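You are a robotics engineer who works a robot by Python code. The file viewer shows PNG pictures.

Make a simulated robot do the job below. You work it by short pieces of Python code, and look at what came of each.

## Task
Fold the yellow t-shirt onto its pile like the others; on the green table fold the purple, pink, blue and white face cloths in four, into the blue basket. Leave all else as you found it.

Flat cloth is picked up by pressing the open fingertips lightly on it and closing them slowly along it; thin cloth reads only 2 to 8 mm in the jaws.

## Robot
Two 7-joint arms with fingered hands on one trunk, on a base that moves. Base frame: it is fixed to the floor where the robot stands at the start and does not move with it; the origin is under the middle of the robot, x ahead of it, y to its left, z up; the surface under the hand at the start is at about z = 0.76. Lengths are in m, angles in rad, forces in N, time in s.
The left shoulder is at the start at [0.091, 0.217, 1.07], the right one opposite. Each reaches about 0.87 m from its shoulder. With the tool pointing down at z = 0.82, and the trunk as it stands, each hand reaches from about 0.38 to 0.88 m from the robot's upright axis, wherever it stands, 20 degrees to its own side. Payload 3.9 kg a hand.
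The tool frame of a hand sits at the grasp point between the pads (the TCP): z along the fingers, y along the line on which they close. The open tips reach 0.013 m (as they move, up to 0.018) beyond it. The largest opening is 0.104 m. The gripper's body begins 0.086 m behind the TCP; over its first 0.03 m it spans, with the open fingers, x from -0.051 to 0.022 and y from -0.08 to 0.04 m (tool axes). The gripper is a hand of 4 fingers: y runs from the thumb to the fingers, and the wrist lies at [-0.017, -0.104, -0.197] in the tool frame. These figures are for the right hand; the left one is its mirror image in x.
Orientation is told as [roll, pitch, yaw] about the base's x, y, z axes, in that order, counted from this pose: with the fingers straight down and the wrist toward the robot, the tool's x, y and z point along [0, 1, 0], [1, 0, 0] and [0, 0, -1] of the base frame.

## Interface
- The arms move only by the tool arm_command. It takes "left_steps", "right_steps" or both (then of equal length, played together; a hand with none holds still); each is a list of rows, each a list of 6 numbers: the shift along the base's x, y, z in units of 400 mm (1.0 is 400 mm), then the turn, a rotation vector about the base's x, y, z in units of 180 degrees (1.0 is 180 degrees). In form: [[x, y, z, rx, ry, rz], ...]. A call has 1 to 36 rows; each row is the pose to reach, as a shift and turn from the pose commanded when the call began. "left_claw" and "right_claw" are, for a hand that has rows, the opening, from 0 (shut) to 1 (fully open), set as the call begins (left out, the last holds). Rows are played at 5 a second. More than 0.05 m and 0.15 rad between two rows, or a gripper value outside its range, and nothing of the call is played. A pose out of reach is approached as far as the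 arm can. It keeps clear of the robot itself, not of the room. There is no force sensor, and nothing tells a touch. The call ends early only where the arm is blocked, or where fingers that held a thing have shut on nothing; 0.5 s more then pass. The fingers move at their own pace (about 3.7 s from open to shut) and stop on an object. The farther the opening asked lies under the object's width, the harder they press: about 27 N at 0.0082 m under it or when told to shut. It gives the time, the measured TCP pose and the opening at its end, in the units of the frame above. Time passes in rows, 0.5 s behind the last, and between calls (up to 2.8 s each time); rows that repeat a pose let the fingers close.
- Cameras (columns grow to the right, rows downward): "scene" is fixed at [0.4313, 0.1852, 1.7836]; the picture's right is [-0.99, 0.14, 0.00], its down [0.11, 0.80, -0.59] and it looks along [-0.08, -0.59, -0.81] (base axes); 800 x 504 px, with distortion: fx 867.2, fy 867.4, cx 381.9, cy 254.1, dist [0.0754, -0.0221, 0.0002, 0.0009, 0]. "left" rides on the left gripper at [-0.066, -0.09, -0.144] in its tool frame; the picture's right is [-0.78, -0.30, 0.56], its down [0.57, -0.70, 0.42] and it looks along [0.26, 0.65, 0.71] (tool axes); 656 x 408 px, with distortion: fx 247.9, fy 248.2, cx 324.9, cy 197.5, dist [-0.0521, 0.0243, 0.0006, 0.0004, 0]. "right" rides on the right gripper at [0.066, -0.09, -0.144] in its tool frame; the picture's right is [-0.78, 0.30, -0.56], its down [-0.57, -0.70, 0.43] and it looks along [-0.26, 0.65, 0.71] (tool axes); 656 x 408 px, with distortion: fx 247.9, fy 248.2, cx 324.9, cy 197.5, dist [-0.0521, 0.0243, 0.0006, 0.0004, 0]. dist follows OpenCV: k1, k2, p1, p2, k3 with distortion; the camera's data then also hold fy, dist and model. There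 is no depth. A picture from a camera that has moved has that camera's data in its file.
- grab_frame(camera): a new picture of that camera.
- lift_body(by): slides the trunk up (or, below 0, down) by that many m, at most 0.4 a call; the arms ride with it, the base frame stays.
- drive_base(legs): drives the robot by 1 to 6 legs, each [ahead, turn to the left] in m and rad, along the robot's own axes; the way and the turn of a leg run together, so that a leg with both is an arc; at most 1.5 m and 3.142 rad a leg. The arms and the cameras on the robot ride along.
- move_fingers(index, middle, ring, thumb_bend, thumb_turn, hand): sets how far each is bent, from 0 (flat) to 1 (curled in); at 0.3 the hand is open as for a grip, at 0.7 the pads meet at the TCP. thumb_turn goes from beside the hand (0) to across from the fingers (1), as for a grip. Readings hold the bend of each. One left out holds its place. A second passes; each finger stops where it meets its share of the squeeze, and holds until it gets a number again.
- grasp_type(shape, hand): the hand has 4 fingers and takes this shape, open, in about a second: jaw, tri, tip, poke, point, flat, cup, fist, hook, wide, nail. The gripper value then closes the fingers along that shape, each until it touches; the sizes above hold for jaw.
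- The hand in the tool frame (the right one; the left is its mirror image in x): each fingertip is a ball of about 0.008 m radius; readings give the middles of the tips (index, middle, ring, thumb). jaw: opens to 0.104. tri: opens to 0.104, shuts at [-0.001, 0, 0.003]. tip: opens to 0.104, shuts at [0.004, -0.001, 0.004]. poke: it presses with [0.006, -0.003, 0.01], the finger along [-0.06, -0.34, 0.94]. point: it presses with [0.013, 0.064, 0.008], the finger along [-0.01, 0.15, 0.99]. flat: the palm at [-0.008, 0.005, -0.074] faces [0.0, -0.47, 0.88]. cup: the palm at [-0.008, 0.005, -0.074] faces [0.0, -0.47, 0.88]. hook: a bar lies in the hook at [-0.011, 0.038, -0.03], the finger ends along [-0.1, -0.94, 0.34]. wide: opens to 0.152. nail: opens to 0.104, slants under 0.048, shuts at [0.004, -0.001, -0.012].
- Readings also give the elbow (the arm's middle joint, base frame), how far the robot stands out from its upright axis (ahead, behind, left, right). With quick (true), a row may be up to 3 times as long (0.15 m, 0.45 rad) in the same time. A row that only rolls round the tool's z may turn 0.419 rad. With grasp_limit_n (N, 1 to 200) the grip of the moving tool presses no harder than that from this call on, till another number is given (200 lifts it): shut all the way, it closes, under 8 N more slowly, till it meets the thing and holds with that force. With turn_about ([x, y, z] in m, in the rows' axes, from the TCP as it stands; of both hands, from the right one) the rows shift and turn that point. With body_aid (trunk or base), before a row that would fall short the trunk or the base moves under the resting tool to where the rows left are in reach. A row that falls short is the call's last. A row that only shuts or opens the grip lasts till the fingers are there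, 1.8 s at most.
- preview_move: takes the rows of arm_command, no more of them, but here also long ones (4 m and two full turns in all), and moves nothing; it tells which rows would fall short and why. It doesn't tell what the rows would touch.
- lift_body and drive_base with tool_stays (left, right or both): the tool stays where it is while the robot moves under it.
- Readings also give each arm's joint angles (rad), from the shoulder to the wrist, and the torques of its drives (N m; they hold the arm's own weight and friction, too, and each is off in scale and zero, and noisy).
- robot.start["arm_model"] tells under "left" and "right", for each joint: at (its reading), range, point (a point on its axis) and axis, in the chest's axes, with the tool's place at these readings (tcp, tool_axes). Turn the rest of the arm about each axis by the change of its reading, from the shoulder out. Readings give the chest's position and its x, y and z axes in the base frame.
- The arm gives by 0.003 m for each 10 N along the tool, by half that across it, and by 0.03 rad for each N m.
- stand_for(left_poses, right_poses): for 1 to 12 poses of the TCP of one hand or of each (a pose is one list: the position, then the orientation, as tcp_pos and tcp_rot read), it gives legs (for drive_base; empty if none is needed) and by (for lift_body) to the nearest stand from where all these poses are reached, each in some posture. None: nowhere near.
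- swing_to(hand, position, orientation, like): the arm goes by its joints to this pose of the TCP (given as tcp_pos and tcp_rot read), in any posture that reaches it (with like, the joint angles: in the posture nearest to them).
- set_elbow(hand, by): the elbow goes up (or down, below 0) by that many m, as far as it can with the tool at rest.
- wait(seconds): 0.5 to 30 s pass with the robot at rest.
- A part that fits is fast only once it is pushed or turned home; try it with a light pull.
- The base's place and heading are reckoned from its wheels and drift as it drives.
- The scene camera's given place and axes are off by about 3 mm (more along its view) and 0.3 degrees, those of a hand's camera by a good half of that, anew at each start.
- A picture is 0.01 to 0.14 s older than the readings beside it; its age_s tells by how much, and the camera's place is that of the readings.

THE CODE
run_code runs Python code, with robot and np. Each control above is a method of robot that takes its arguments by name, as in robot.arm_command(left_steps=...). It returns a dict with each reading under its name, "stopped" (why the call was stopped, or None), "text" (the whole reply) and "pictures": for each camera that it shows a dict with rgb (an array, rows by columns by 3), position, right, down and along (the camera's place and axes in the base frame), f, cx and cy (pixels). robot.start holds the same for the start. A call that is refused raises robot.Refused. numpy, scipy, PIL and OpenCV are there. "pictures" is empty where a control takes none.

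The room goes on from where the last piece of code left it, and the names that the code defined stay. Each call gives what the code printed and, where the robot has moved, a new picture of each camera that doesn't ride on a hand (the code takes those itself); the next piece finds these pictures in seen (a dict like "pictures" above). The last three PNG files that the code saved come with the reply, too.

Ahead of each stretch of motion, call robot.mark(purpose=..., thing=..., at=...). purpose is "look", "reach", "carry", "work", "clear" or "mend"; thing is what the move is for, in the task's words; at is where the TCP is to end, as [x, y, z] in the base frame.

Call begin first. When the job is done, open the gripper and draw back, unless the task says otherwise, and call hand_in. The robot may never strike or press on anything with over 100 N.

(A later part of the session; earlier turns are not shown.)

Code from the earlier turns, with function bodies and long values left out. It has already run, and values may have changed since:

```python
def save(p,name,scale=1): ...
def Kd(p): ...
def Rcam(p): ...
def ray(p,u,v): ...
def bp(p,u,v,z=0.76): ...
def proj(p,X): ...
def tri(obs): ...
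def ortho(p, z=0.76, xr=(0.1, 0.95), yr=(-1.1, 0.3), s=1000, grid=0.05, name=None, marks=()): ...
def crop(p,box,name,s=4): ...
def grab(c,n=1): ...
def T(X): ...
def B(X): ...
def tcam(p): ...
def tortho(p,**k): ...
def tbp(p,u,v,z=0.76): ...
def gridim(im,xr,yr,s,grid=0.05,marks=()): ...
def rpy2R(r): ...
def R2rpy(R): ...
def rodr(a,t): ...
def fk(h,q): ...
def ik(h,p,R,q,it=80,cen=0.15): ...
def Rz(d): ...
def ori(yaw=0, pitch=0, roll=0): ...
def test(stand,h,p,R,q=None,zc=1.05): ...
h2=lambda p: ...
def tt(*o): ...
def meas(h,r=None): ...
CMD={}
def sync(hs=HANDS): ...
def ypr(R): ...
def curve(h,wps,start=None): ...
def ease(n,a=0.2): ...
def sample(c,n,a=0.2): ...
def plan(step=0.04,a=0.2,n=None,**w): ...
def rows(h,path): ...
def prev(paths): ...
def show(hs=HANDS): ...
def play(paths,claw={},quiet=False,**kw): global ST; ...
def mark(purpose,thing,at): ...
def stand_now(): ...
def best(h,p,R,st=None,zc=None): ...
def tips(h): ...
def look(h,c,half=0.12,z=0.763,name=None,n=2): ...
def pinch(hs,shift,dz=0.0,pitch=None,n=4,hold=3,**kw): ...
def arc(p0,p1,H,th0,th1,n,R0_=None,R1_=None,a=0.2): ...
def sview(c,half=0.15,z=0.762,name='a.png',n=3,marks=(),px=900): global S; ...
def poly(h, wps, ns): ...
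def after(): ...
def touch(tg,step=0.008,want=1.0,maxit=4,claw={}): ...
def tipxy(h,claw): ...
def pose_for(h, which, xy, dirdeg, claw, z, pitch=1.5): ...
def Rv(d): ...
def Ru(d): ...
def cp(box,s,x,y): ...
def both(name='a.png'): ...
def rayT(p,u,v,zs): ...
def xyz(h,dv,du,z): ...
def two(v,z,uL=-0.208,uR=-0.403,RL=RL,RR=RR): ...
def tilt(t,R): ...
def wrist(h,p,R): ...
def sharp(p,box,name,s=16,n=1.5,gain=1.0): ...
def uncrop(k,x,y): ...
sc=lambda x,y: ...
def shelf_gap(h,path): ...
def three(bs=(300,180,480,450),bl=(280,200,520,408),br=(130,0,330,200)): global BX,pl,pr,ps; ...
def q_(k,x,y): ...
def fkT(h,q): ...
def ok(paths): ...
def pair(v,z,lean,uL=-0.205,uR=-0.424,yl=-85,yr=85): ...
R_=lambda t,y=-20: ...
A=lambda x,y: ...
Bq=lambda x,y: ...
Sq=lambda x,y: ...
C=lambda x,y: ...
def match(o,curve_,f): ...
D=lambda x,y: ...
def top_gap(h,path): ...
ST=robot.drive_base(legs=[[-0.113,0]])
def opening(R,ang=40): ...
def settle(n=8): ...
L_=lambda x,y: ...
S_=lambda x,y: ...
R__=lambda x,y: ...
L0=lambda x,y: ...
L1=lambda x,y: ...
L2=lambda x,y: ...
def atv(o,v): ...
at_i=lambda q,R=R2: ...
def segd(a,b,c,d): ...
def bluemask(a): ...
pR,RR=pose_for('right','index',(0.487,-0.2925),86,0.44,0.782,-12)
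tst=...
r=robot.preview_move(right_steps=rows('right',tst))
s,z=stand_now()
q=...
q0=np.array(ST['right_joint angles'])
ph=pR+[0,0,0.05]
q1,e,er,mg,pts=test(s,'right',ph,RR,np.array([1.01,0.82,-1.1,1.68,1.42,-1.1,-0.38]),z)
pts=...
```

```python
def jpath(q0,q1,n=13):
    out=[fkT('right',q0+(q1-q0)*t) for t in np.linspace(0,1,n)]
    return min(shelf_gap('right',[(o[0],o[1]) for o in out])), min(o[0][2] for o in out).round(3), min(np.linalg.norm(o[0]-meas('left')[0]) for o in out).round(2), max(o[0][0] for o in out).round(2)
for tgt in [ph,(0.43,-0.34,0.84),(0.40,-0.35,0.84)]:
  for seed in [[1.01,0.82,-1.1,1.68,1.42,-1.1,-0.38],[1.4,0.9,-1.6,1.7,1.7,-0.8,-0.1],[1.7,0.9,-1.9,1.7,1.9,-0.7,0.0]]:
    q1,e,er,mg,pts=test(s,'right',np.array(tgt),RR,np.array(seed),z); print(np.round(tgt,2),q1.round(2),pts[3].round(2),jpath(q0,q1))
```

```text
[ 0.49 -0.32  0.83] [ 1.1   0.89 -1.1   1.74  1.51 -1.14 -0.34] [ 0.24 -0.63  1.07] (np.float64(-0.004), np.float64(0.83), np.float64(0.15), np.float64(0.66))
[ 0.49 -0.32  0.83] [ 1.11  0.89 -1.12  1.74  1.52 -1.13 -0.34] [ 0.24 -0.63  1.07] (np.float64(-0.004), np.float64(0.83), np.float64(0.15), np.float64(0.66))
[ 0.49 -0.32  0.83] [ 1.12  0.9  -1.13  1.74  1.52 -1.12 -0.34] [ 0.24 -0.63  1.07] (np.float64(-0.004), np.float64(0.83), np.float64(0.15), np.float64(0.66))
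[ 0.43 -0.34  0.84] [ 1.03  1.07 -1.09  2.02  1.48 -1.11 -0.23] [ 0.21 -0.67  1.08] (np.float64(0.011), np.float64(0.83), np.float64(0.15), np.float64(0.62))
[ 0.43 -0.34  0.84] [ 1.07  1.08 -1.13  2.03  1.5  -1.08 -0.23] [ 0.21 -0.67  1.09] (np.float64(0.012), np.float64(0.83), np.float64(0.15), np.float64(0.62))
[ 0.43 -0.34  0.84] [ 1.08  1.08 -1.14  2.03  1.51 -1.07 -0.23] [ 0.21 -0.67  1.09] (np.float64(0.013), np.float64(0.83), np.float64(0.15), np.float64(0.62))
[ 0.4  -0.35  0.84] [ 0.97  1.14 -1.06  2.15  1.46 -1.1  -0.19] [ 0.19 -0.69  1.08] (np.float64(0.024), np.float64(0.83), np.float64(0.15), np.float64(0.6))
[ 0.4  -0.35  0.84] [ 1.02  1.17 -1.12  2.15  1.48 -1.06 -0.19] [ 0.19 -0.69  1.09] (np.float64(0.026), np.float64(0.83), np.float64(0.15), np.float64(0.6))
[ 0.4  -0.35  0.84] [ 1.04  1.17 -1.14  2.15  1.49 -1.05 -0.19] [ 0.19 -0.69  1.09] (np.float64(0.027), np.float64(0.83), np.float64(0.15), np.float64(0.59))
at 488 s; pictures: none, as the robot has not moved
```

```python
qa,e,er,mg,pts=test(s,'right',pR,RR,q0,z)
Pl,Rl=np.array([0.485,-0.37,0.90]),ori(72,-8)
qb,e,er,mg,pts=test(s,'right',Pl,Rl,qa,z); print(qb.round(2),pts[3].round(2))
Pc,Rc=np.array([0.555,-0.47,0.975]),R_(28)
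qc,e,er,mg,pts=test(s,'right',Pc,Rc,np.array([0.47,0.74,-0.48,2.08,0.02,-1.42,1.16]),z); print(qc.round(2),pts[3].round(2))
JP=[fkT('right',qb+(qc-qb)*t) for t in np.linspace(0,1,17)]
for o in JP: print(o[0].round(3),ypr(o[1]).round(0),o[2][3].round(2),shelf_gap('right',[(o[0],o[1])]))
tst=poly('right',[(pR,RR),(Pl,Rl)],[2,5])+[(o[0],o[1]) for o in JP[1:]]
r=robot.preview_move(right_steps=rows('right',tst)); print(r['text'][:400])
```

```text
[ 1.47  1.16 -1.58  1.52 -1.02  0.92  2.33] [ 0.22 -0.66  1.17]
[ 0.43  0.64 -0.41  2.08 -0.05 -1.4   1.08] [ 0.14 -0.62  0.91]
[ 0.485 -0.37   0.9  ] [72. -8.  0.] [ 0.22 -0.66  1.17] [0.069]
[ 0.492 -0.319  0.91 ] [75.  2. -3.] [ 0.22 -0.66  1.16] [0.078]
[ 0.498 -0.273  0.927] [76. 12. -5.] [ 0.23 -0.66  1.14] [0.087]
[ 0.504 -0.236  0.95 ] [76. 21. -8.] [ 0.23 -0.66  1.12] [0.096]
[ 0.512 -0.208  0.977] [ 75.  30. -11.] [ 0.23 -0.66  1.11] [0.089]
[ 0.522 -0.19   1.005] [ 73.  39. -13.] [ 0.23 -0.65  1.09] [0.075]
[ 0.534 -0.184  1.033] [ 69.  46. -14.] [ 0.23 -0.65  1.07] [0.062]
[ 0.547 -0.187  1.058] [ 62.  52. -13.] [ 0.23 -0.65  1.05] [0.05]
[ 0.562 -0.201  1.078] [52. 57. -9.] [ 0.22 -0.65  1.04] [0.035]
[ 0.576 -0.223  1.091] [39. 60. -3.] [ 0.21 -0.64  1.02] [0.015]
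[ 0.589 -0.252  1.096] [24. 60.  5.] [ 0.21 -0.64  1.  ] [0.001]
[ 0.598 -0.286  1.092] [10. 58. 12.] [ 0.2  -0.64  0.99] [0.002]
[ 0.603 -0.324  1.08 ] [-1. 54. 16.] [ 0.19 -0.64  0.97] [0.015]
[ 0.602 -0.362  1.061] [-9. 48. 17.] [ 0.18 -0.63  0.95] [0.019]
[ 0.594 -0.4    1.036] [-15.  42.  16.] [ 0.17 -0.63  0.94] [0.03]
[ 0.578 -0.437  1.006] [-19.  34.  13.] [ 0.15 -0.63  0.92] [0.05]
[ 0.555 -0.47   0.975] [-22.  26.  10.] [ 0.14 -0.62  0.91] [0.077]
every row is in reach
right fingertips at the last pose, as now bent (base frame): [[0.447, -0.602, 0.987], [0.39, -0.595, 1.013], [0.373, -0.608, 1.015], [0.397, -0.576, 0.959]]
at 488 s; pictures: scene
```

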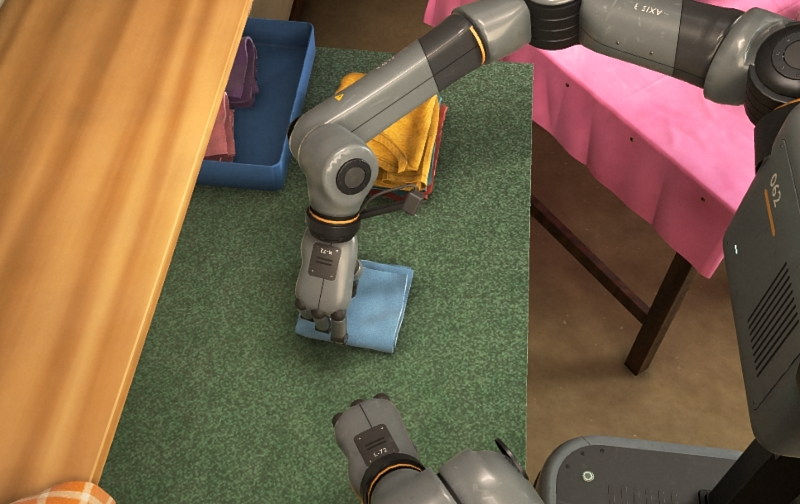

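```python
cands={}
for name,w in {'a':[((0.485,-0.35,0.89),ori(72,2)),((0.49,-0.36,0.965),ori(55,33,-5)),((0.52,-0.42,0.985),ori(20,38,5))],
               'b':[((0.485,-0.34,0.89),ori(72,6)),((0.49,-0.33,0.965),ori(60,38,-8)),((0.52,-0.39,0.99),ori(20,46,5))],
               'c':[((0.485,-0.35,0.89),ori(68,2)),((0.49,-0.37,0.965),ori(42,26,-3)),((0.52,-0.42,0.985),ori(10,32,5))]}.items():
    tst=poly('right',[(pR,RR)]+w+[(Pc,Rc)],[2,5,7,7,7]); r=robot.preview_move(right_steps=rows('right',tst)); print(name,r['text'].split('\n')[0][:200]); cands[name]=w
mark('reach','blue face cloth',pR); touch({'right':(pR,RR)},step=0.012)
print(tips('right')); look('right',(0.49,-0.32),0.08,z=0.775,name='right.png'); pl=grab('left',2); sharp(pl,(300,90,440,220),'left.png',7)
```

```text
a every row is in reach
b every row is in reach
c every row is in reach
  z {'right': (np.float64(0.782), np.float64(0.1))}
  z {'right': (np.float64(0.7795), np.float64(0.5))}
  z {'right': (np.float64(0.777), np.float64(1.0))}
  z {'right': (np.float64(0.7758), np.float64(1.3))}
right p [ 0.4889 -0.3217  0.7771] err [-1.   0.6  1.3] ypr [ 77.  -12.1   0.1] gap 0.0458 bend [0.53, 0.93, 0.95, 0.52, 1.0] 
    q [ 1.19  0.84 -1.38  1.29 -1.32  0.95  2.34] tau [18.5  3.9 10.2 -0.2  0.7 -0.4 -0.1] elb [ 0.25 -0.62  1.07]
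t 490.4 chest z 1.114 stopped None
[[ 0.4869 -0.2916  0.7664]
 [ 0.5017 -0.3176  0.8229]
 [ 0.5187 -0.3235  0.8319]
 [ 0.4819 -0.3531  0.7804]]
at 490 s; pictures: scene, right.png, left.png
```

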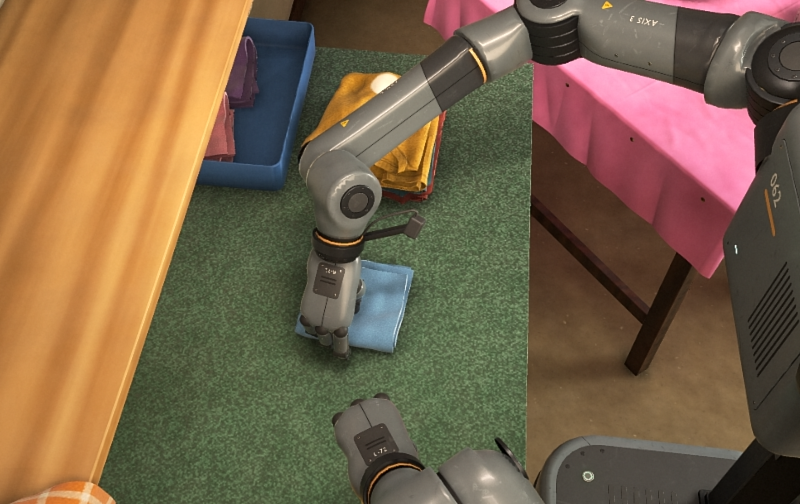

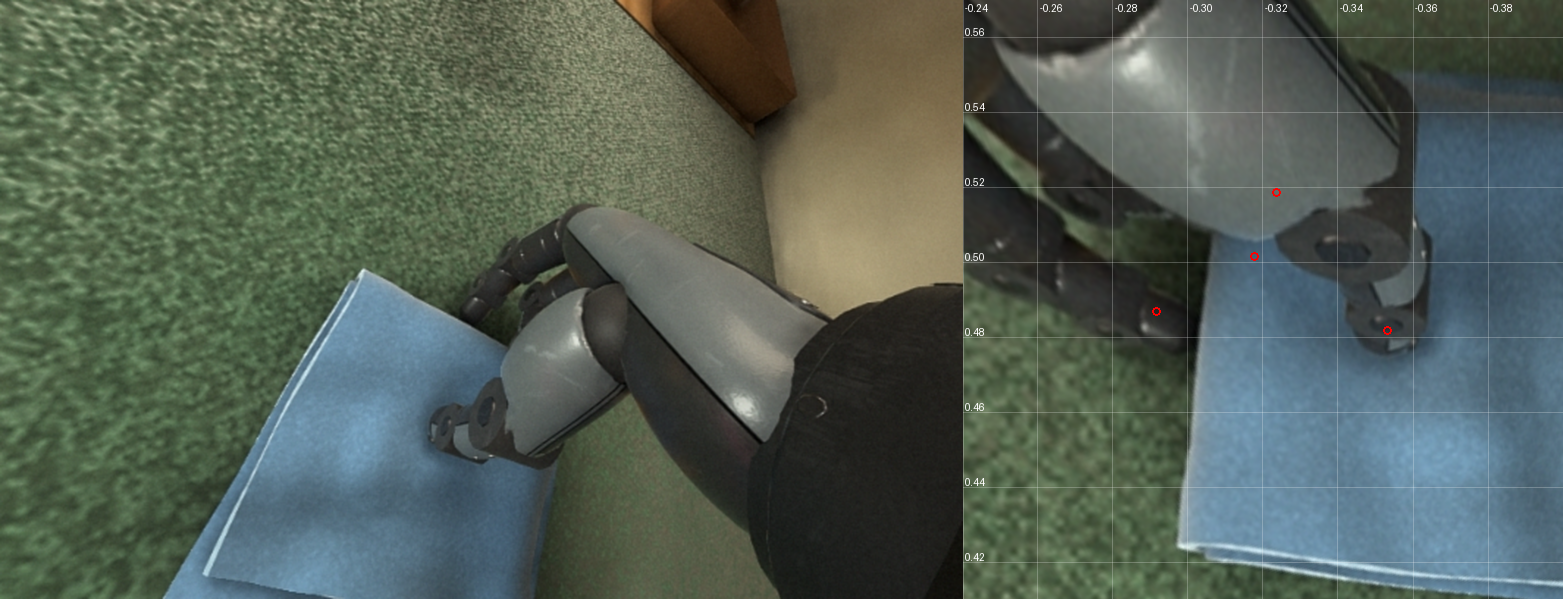

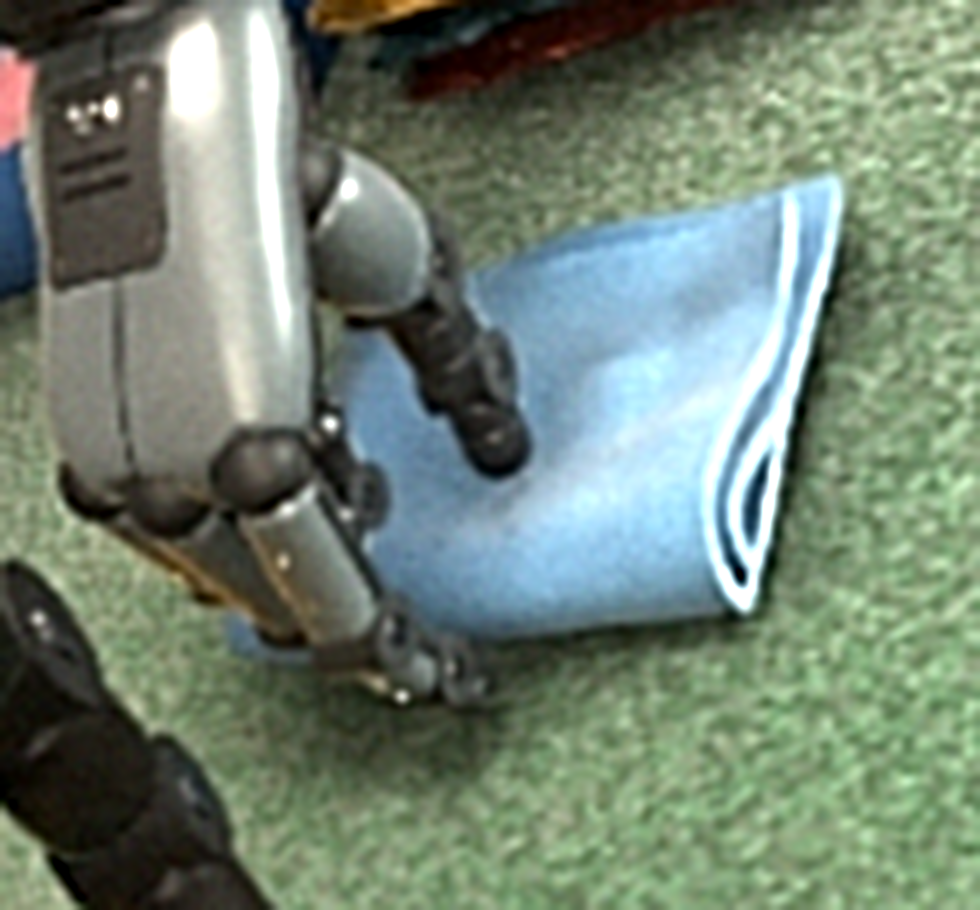

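```python
mark('reach','blue face cloth',CMD['right'][0]); pinch(['right'],-0.016,dz=-0.0015,grasp_limit_n=13)
pr=grab('right',2); sharp(pr,(130,150,420,400),'right.png',4); pl=grab('left',2); sharp(pl,(300,90,440,220),'left.png',7)
```

```text
right p [ 0.4851 -0.3373  0.7766] err [-1.2  0.6  2.3] ypr [ 77.  -12.2   0.1] gap 0.0084 bend [0.64, 0.93, 0.95, 0.65, 1.0] 
    q [ 1.17  0.89 -1.38  1.32 -1.32  0.95  2.32] tau [17.2  4.4  8.6 -0.6  0.4 -0.2 -0.1] elb [ 0.25 -0.63  1.08]
t 492.2 chest z 1.1139 stopped None
at 492 s; pictures: scene, right.png, left.png
```

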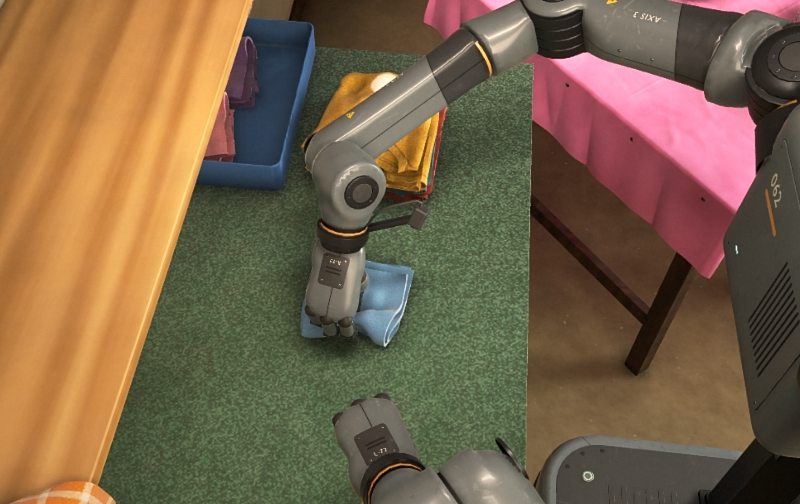

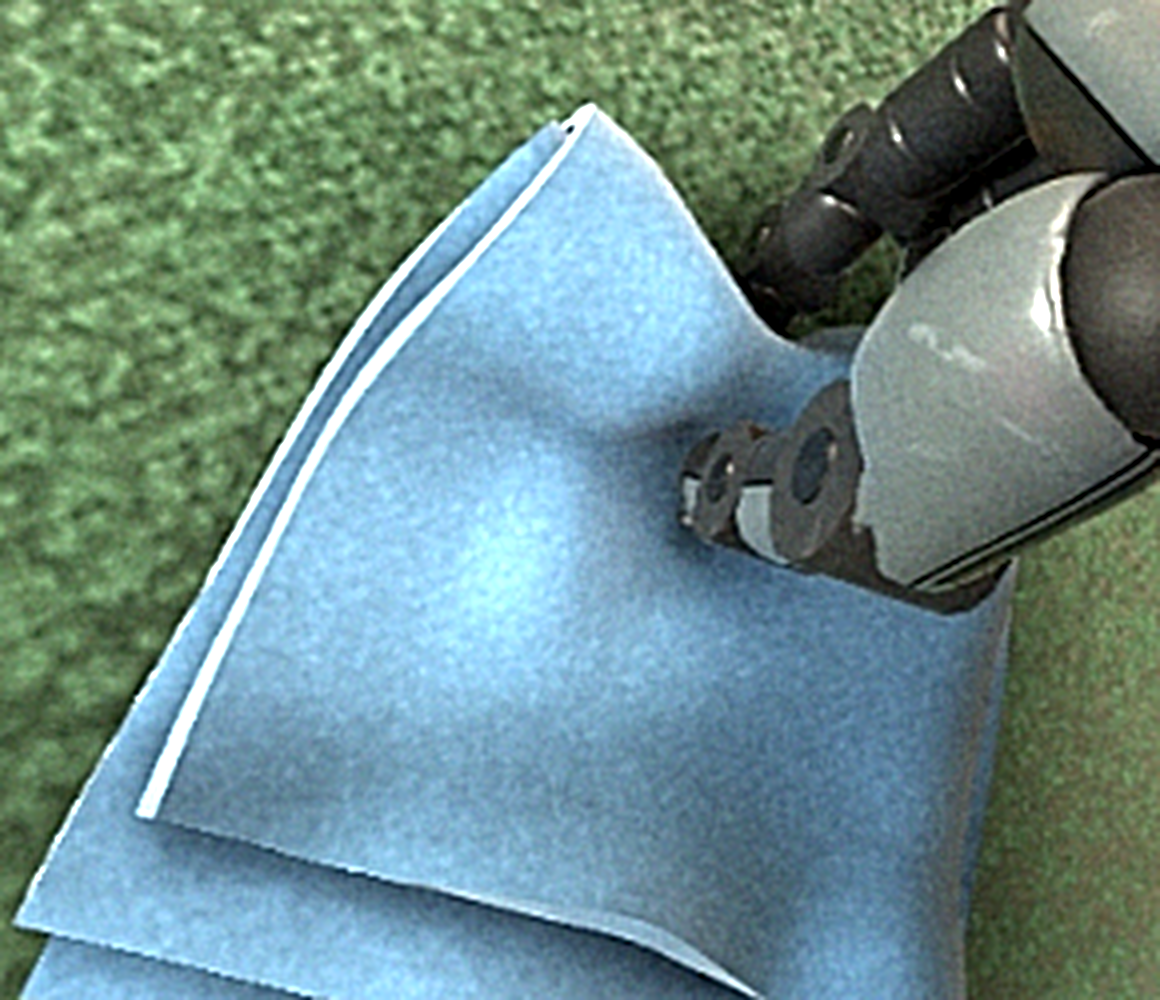

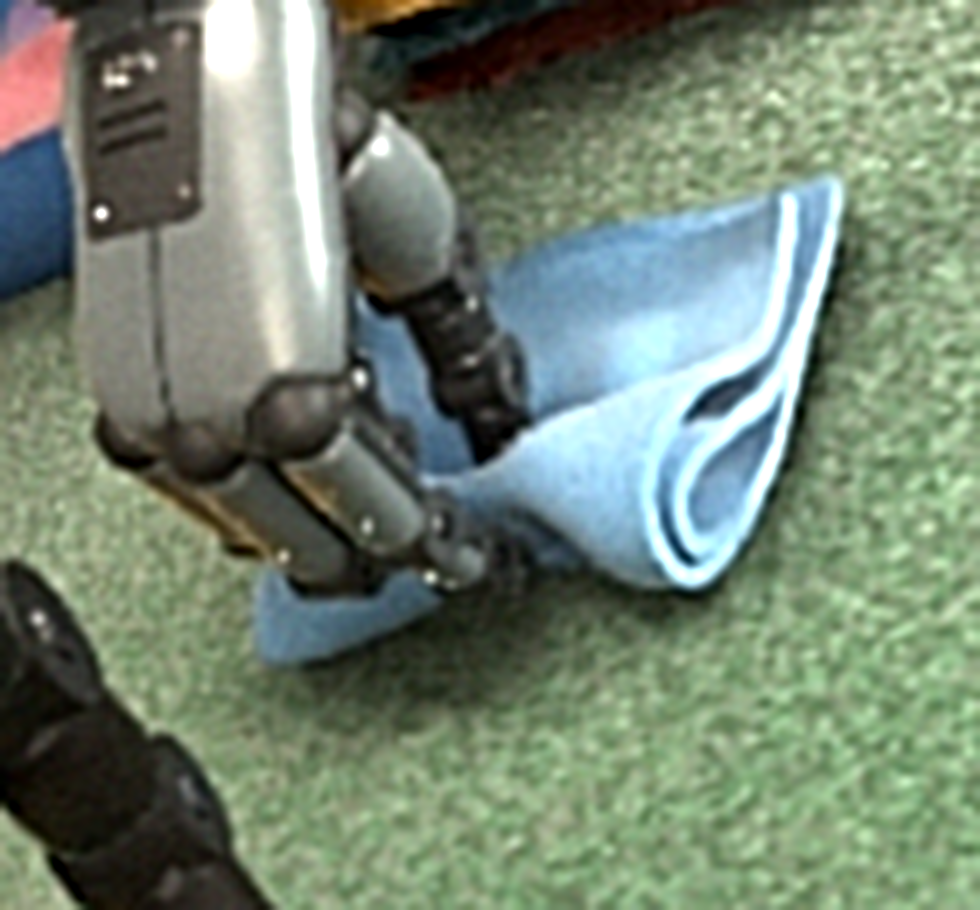

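```python
Pc=np.array([0.555,-0.458,0.975])
for name in ('c','a','b'):
    pp=plan(n=26,right=cands[name]+[(Pc,Rc)]); o=ok(pp); print(name,o)
    if o[0]: break
print(shelf_gap('right',pp['right']).min())
mark('carry','blue face cloth',Pc); play(pp)
three((240,130,440,330),(250,0,450,160),(130,150,450,408))
```

```text
c (True, 'every row is in reach')
0.077
right p [ 0.5544 -0.4579  0.9761] err [-0.6  0.1  1.1] ypr [-22.4  26.2  10.1] gap 0.0058 bend [0.71, 1.0, 1.0, 0.65, 1.0] 
    q [ 1.86  1.36 -2.14  2.2   0.33 -1.08  2.21] tau [14.8  1.2  9.3 -2.5 -0.7 -0.4 -0. ] elb [ 0.17 -0.69  1.24]
t 498.2 chest z 1.1146 stopped None
at 499 s; pictures: scene, scene.png, left.png, right.png
```

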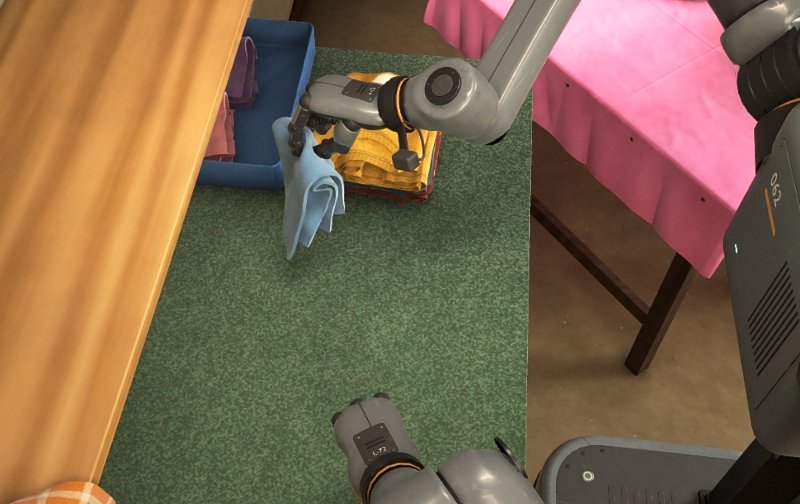

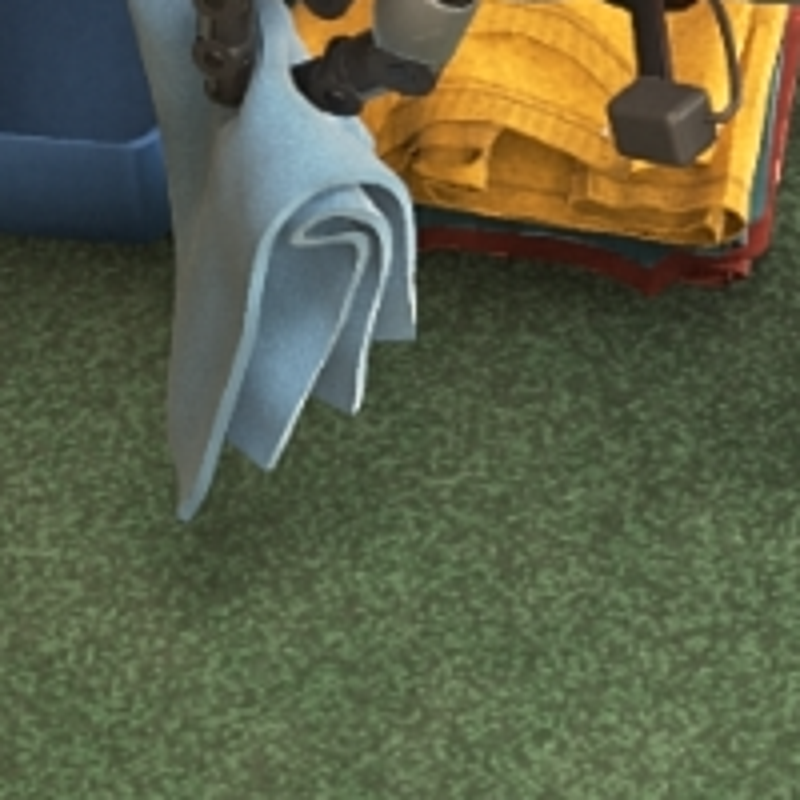

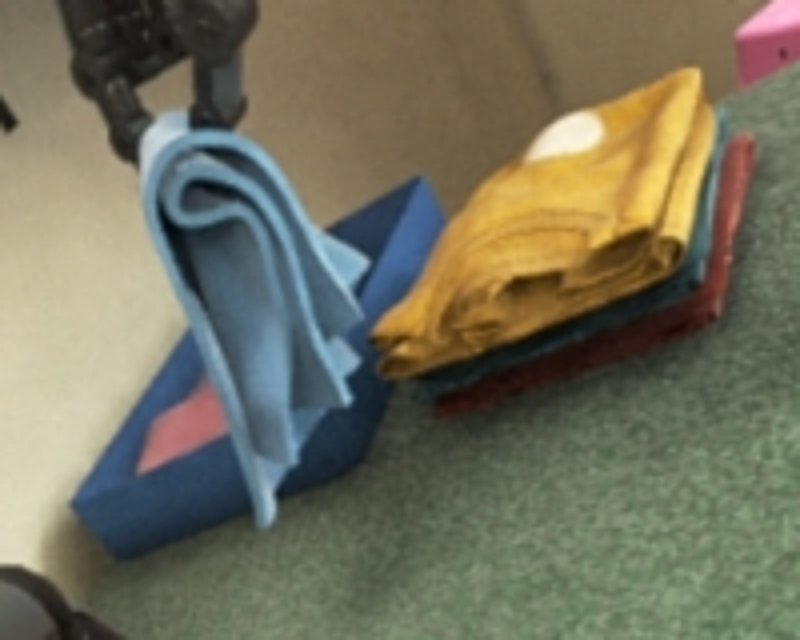

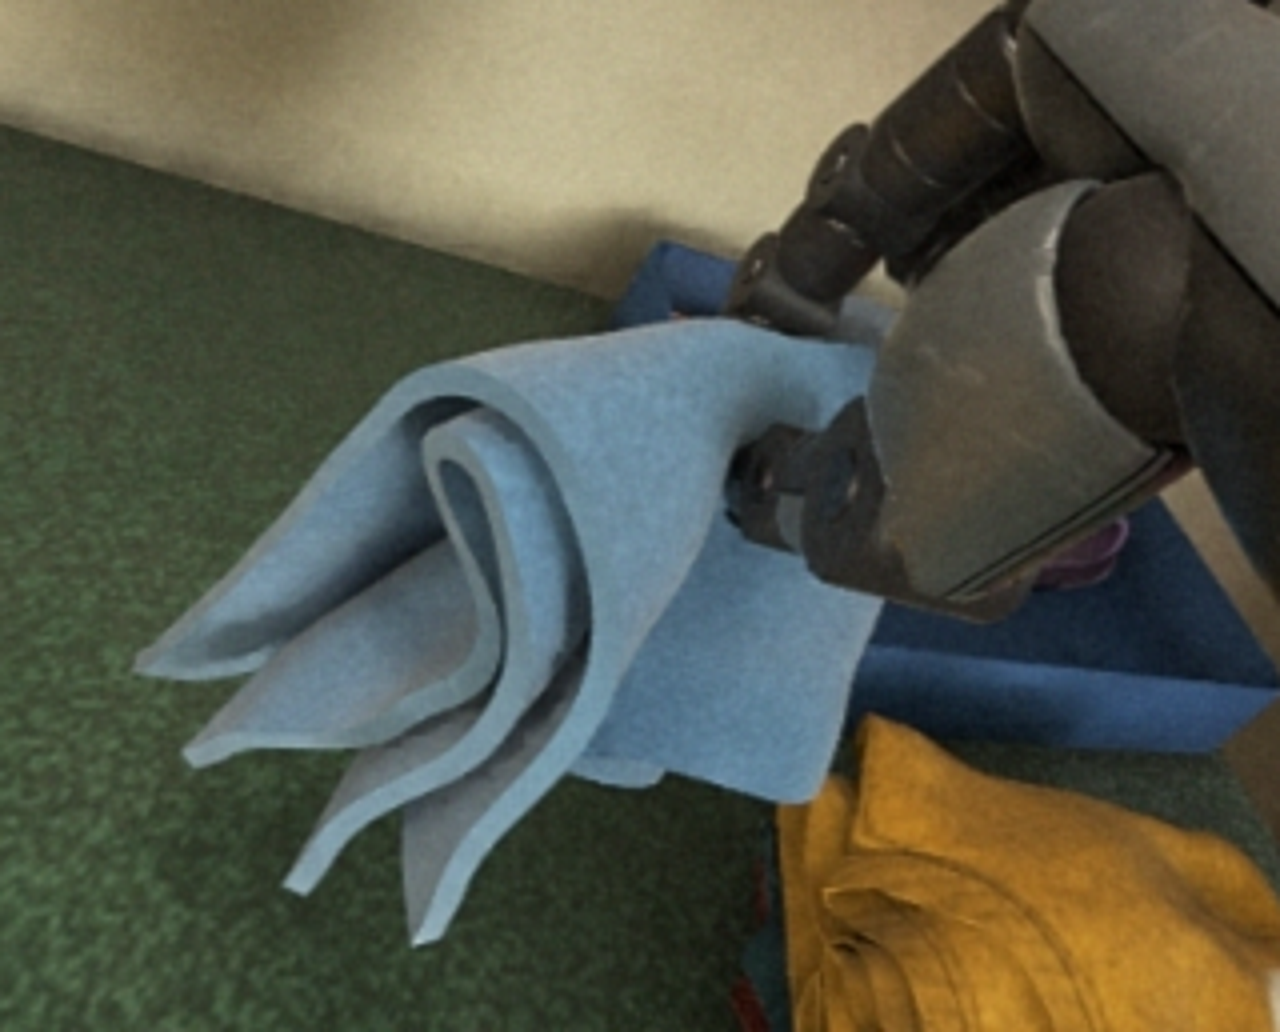

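```python
print(tt(q_('s',186,519),q_('l',265,527),q_('r',140,665)))
print(tt(q_('s',270,468),q_('l',292,462),q_('r',190,760)))
print(tt(q_('s',356,412),q_('l',347,403),q_('r',295,890)))
print(tt(q_('s',415,338),q_('l',360,320),q_('r',422,943)))
print(tt(q_('l',368,262),q_('r',805,798)))
p_,R=CMD['right']; print(shelf_gap('right',[(p_+[0.113,0,0],R),(p_+[0.10,0,0],R)]))
print(fkT('right',np.array(ST['right_joint angles']))[2].round(3))
```

```text
(array([ 0.5781, -0.3798,  0.8386]), array([0.0021, 0.0017, 0.0012]))
(array([ 0.5502, -0.3908,  0.8573]), array([0.0021, 0.0033, 0.0013]))
(array([ 0.524 , -0.4125,  0.8631]), array([0.0022, 0.0028, 0.0008]))
(array([ 0.5053, -0.427 ,  0.888 ]), array([0.0021, 0.0034, 0.0014]))
(array([ 0.5334, -0.5179,  0.8804]), array([0.0013, 0.0013]))
[0.023 0.032]
[[-0.011 -0.404  1.115]
 [ 0.009 -0.466  1.14 ]
 [ 0.049 -0.534  1.174]
 [ 0.169 -0.686  1.241]
 [ 0.241 -0.623  1.182]
 [ 0.37  -0.437  1.101]
 [ 0.418 -0.449  1.077]]
at 499 s; pictures: none, as the robot has not moved
```

```python
mark('carry','blue face cloth',(0.666,-0.458,0.975)); ST=robot.drive_base(legs=[[0.111,0]]); after()
pp=plan(step=0.026,right=[((0.667,-0.56,0.977),R_(30)),((0.667,-0.72,0.975),R_(29)),((0.667,-0.795,0.963),R_(25)),((0.668,-0.805,0.948),R_(21))])
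print(len(pp['right']),ok(pp),shelf_gap('right',pp['right']))
q=np.array(ST['right_joint angles']); s,z=stand_now()
for p_,R in pp['right'][::4]+[pp['right'][-1]]:
    q,e,er,mg,pts=test(s,'right',p_,R,q,z); print(q.round(2),pts[3].round(2),pts[5].round(2))
```

```text
stand [ 0.034  -0.2504 -0.0684] 1.1144
left p [ 0.5323 -0.1     0.8932] err [0. 0. 0.] ypr [-57.9  11.8  -5.3] gap 0.0266 bend [0.61, 0.93, 0.95, 0.6, 1.0] 
    q [ 0.26  1.06 -0.24  2.23  1.46 -1.07 -0.21] tau [ 7.   4.5  5.5  1.9 -0.6  1.   0.1] elb [0.19 0.22 0.98]
right p [ 0.6677 -0.4579  0.9728] err [0. 0. 0.] ypr [-22.2  26.   10. ] gap 0.0058 bend [0.71, 1.0, 1.0, 0.65, 1.0] 
    q [ 1.86  1.36 -2.14  2.2   0.33 -1.08  2.21] tau [14.6  2.   9.2 -1.8 -0.6 -0.5 -0.1] elb [ 0.28 -0.69  1.24]
t 500.1 chest z 1.1144 stopped None
17 (True, 'every row is in reach') [0.024 0.024 0.025 0.025 0.026 0.027 0.026 0.026 0.026 0.026 0.026 0.025 0.024 0.024 0.024 0.025 0.027]
[ 0.76  1.21 -0.89  2.16  0.21 -1.31  1.64] [ 0.27 -0.71  1.06] [ 0.48 -0.44  1.1 ]
[ 0.37  1.2  -0.47  2.14  0.2  -1.14  1.42] [ 0.21 -0.73  1.02] [ 0.48 -0.53  1.1 ]
[ 0.13  1.27 -0.19  2.03  0.35 -0.9   1.26] [ 0.16 -0.75  1.03] [ 0.48 -0.63  1.1 ]
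[ 0.03  1.36 -0.05  1.84  0.62 -0.7   1.04] [ 0.14 -0.76  1.05] [ 0.48 -0.73  1.1 ]
[ 0.13  1.45 -0.18  1.67  0.87 -0.65  0.85] [ 0.15 -0.76  1.08] [ 0.5  -0.79  1.09]
[ 0.13  1.45 -0.18  1.67  0.87 -0.65  0.85] [ 0.15 -0.76  1.08] [ 0.5  -0.79  1.09]
at 500 s; pictures: scene
```

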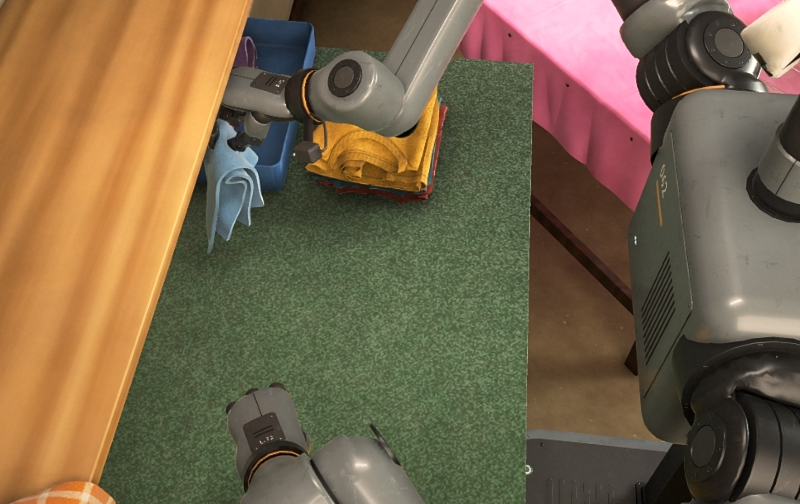

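```python
mark('carry','blue face cloth',(0.668,-0.805,0.948)); play(pp)
three((160,0,340,180),(260,10,420,130),(130,150,450,408)); sharp(pl,(280,20,400,120),'left.png',9)
```

```text
right p [ 0.6645 -0.8053  0.9501] err [-3.5 -0.3  2.1] ypr [-21.4  19.9   7.6] gap 0.0058 bend [0.71, 1.0, 1.0, 0.65, 1.0] 
    q [ 1.7   1.79 -2.21  1.66  0.54 -0.22  1.62] tau [12.5  0.6 10.3 -3.7 -0.2  0.3 -0.1] elb [ 0.17 -0.74  1.21]
t 504.5 chest z 1.1145 stopped None
at 505 s; pictures: scene, scene.png, right.png, left.png
```

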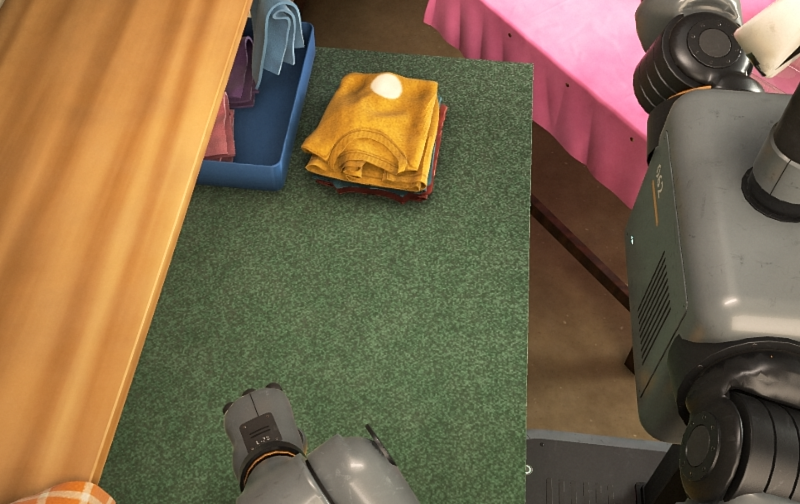

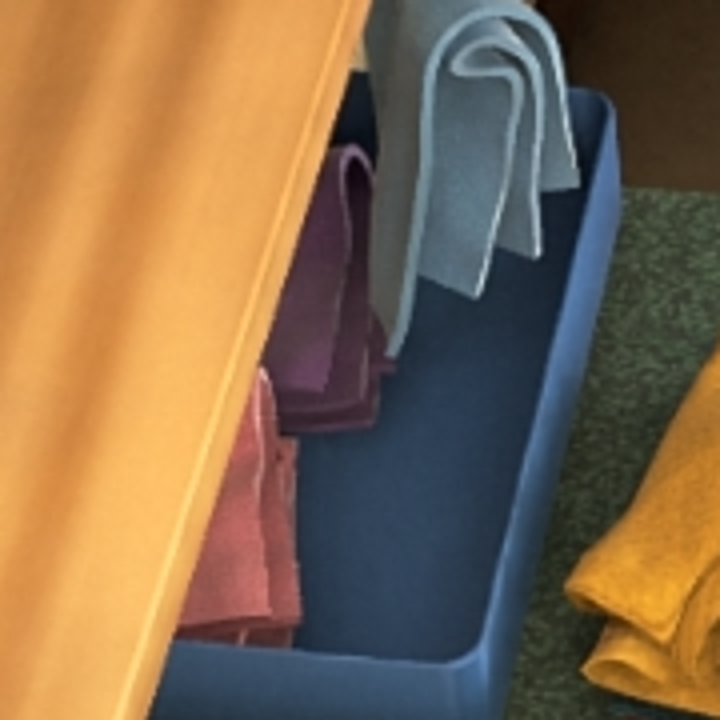

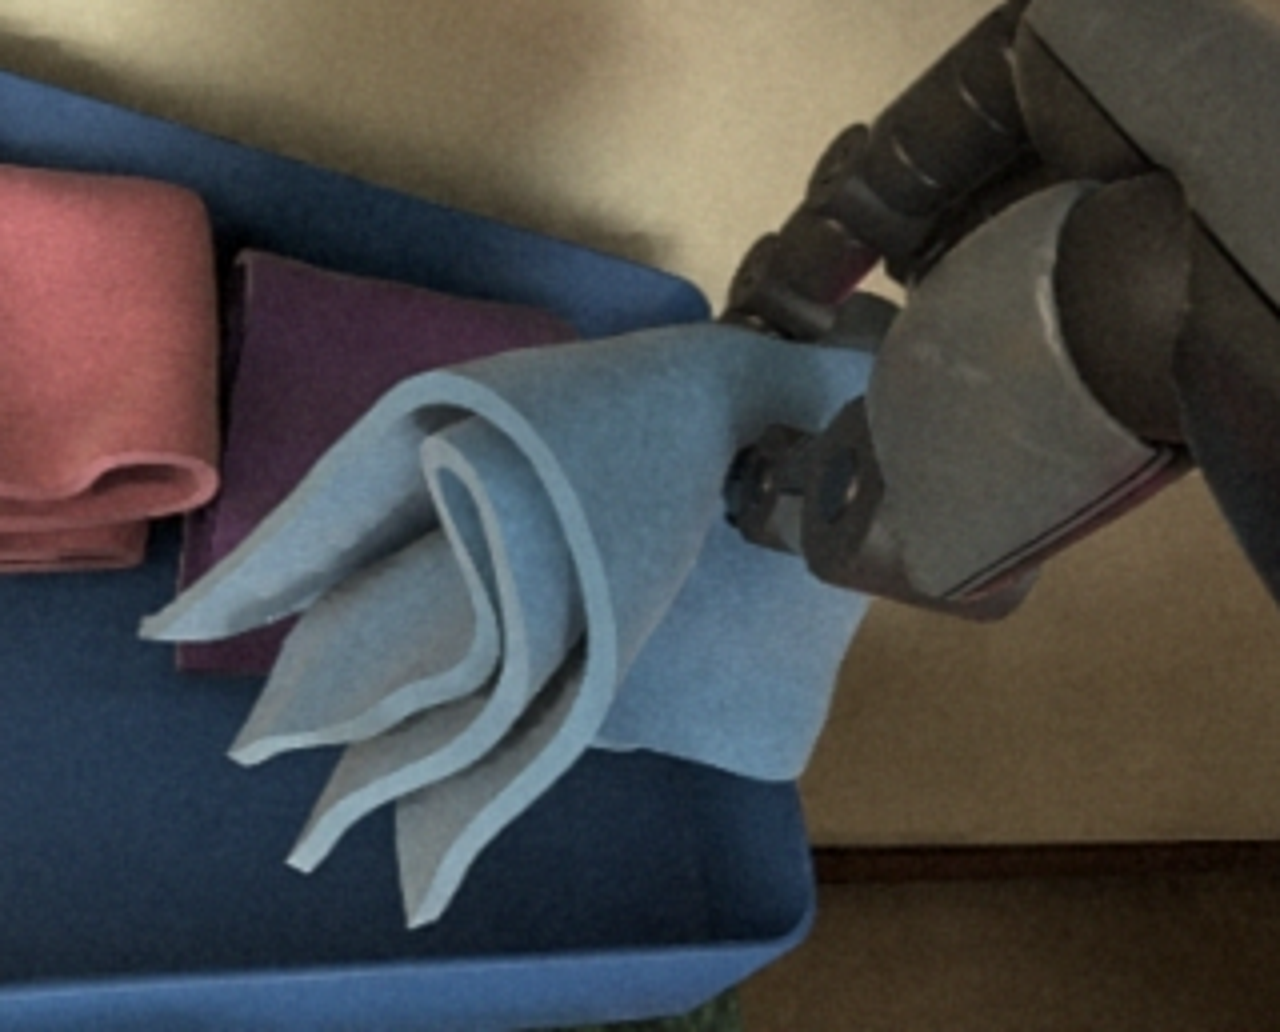

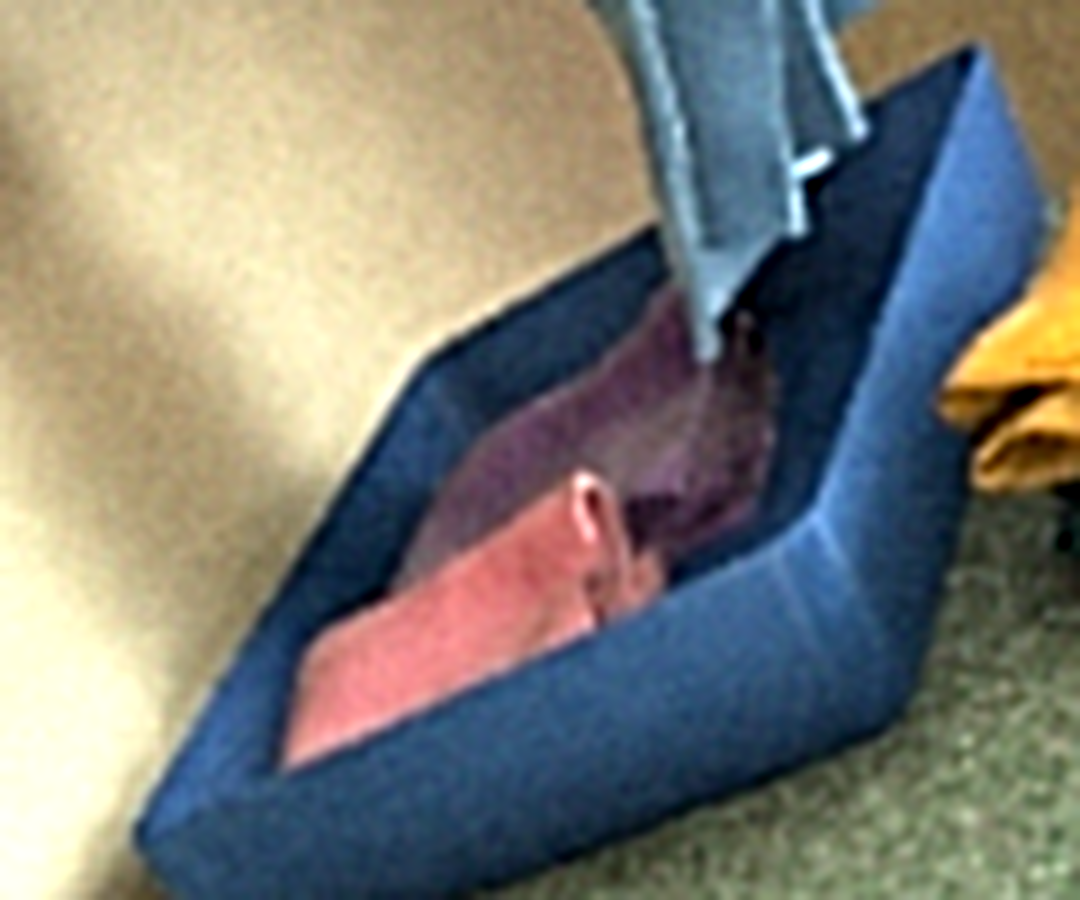

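```python
pp=plan(step=0.02,right=[((0.677,-0.805,0.921),R_(19)),((0.708,-0.805,0.897),R_(18)),((0.75,-0.804,0.864),R_(17)),((0.788,-0.803,0.832),R_(16,-21))])
print(len(pp['right']),ok(pp),shelf_gap('right',pp['right']).min())
mark('carry','blue face cloth',(0.788,-0.803,0.832)); play(pp)
three((160,0,340,180),(260,10,420,130),(130,150,450,408)); sharp(pl,(280,20,400,120),'left.png',9)
```

```text
11 (True, 'every row is in reach') 0.031
right p [ 0.7838 -0.8029  0.8348] err [-4.2  0.1  2.8] ypr [-21.8  15.1   6.1] gap 0.0055 bend [0.71, 1.0, 1.0, 0.65, 1.0] 
    q [ 1.4   1.12 -2.28  0.9   0.78  0.02  1.78] tau [18.4  5.4  5.6 -6.3  0.1 -0.1 -0.1] elb [ 0.33 -0.67  1.14]
t 508.3 chest z 1.1145 stopped None
at 509 s; pictures: scene, scene.png, right.png, left.png
```

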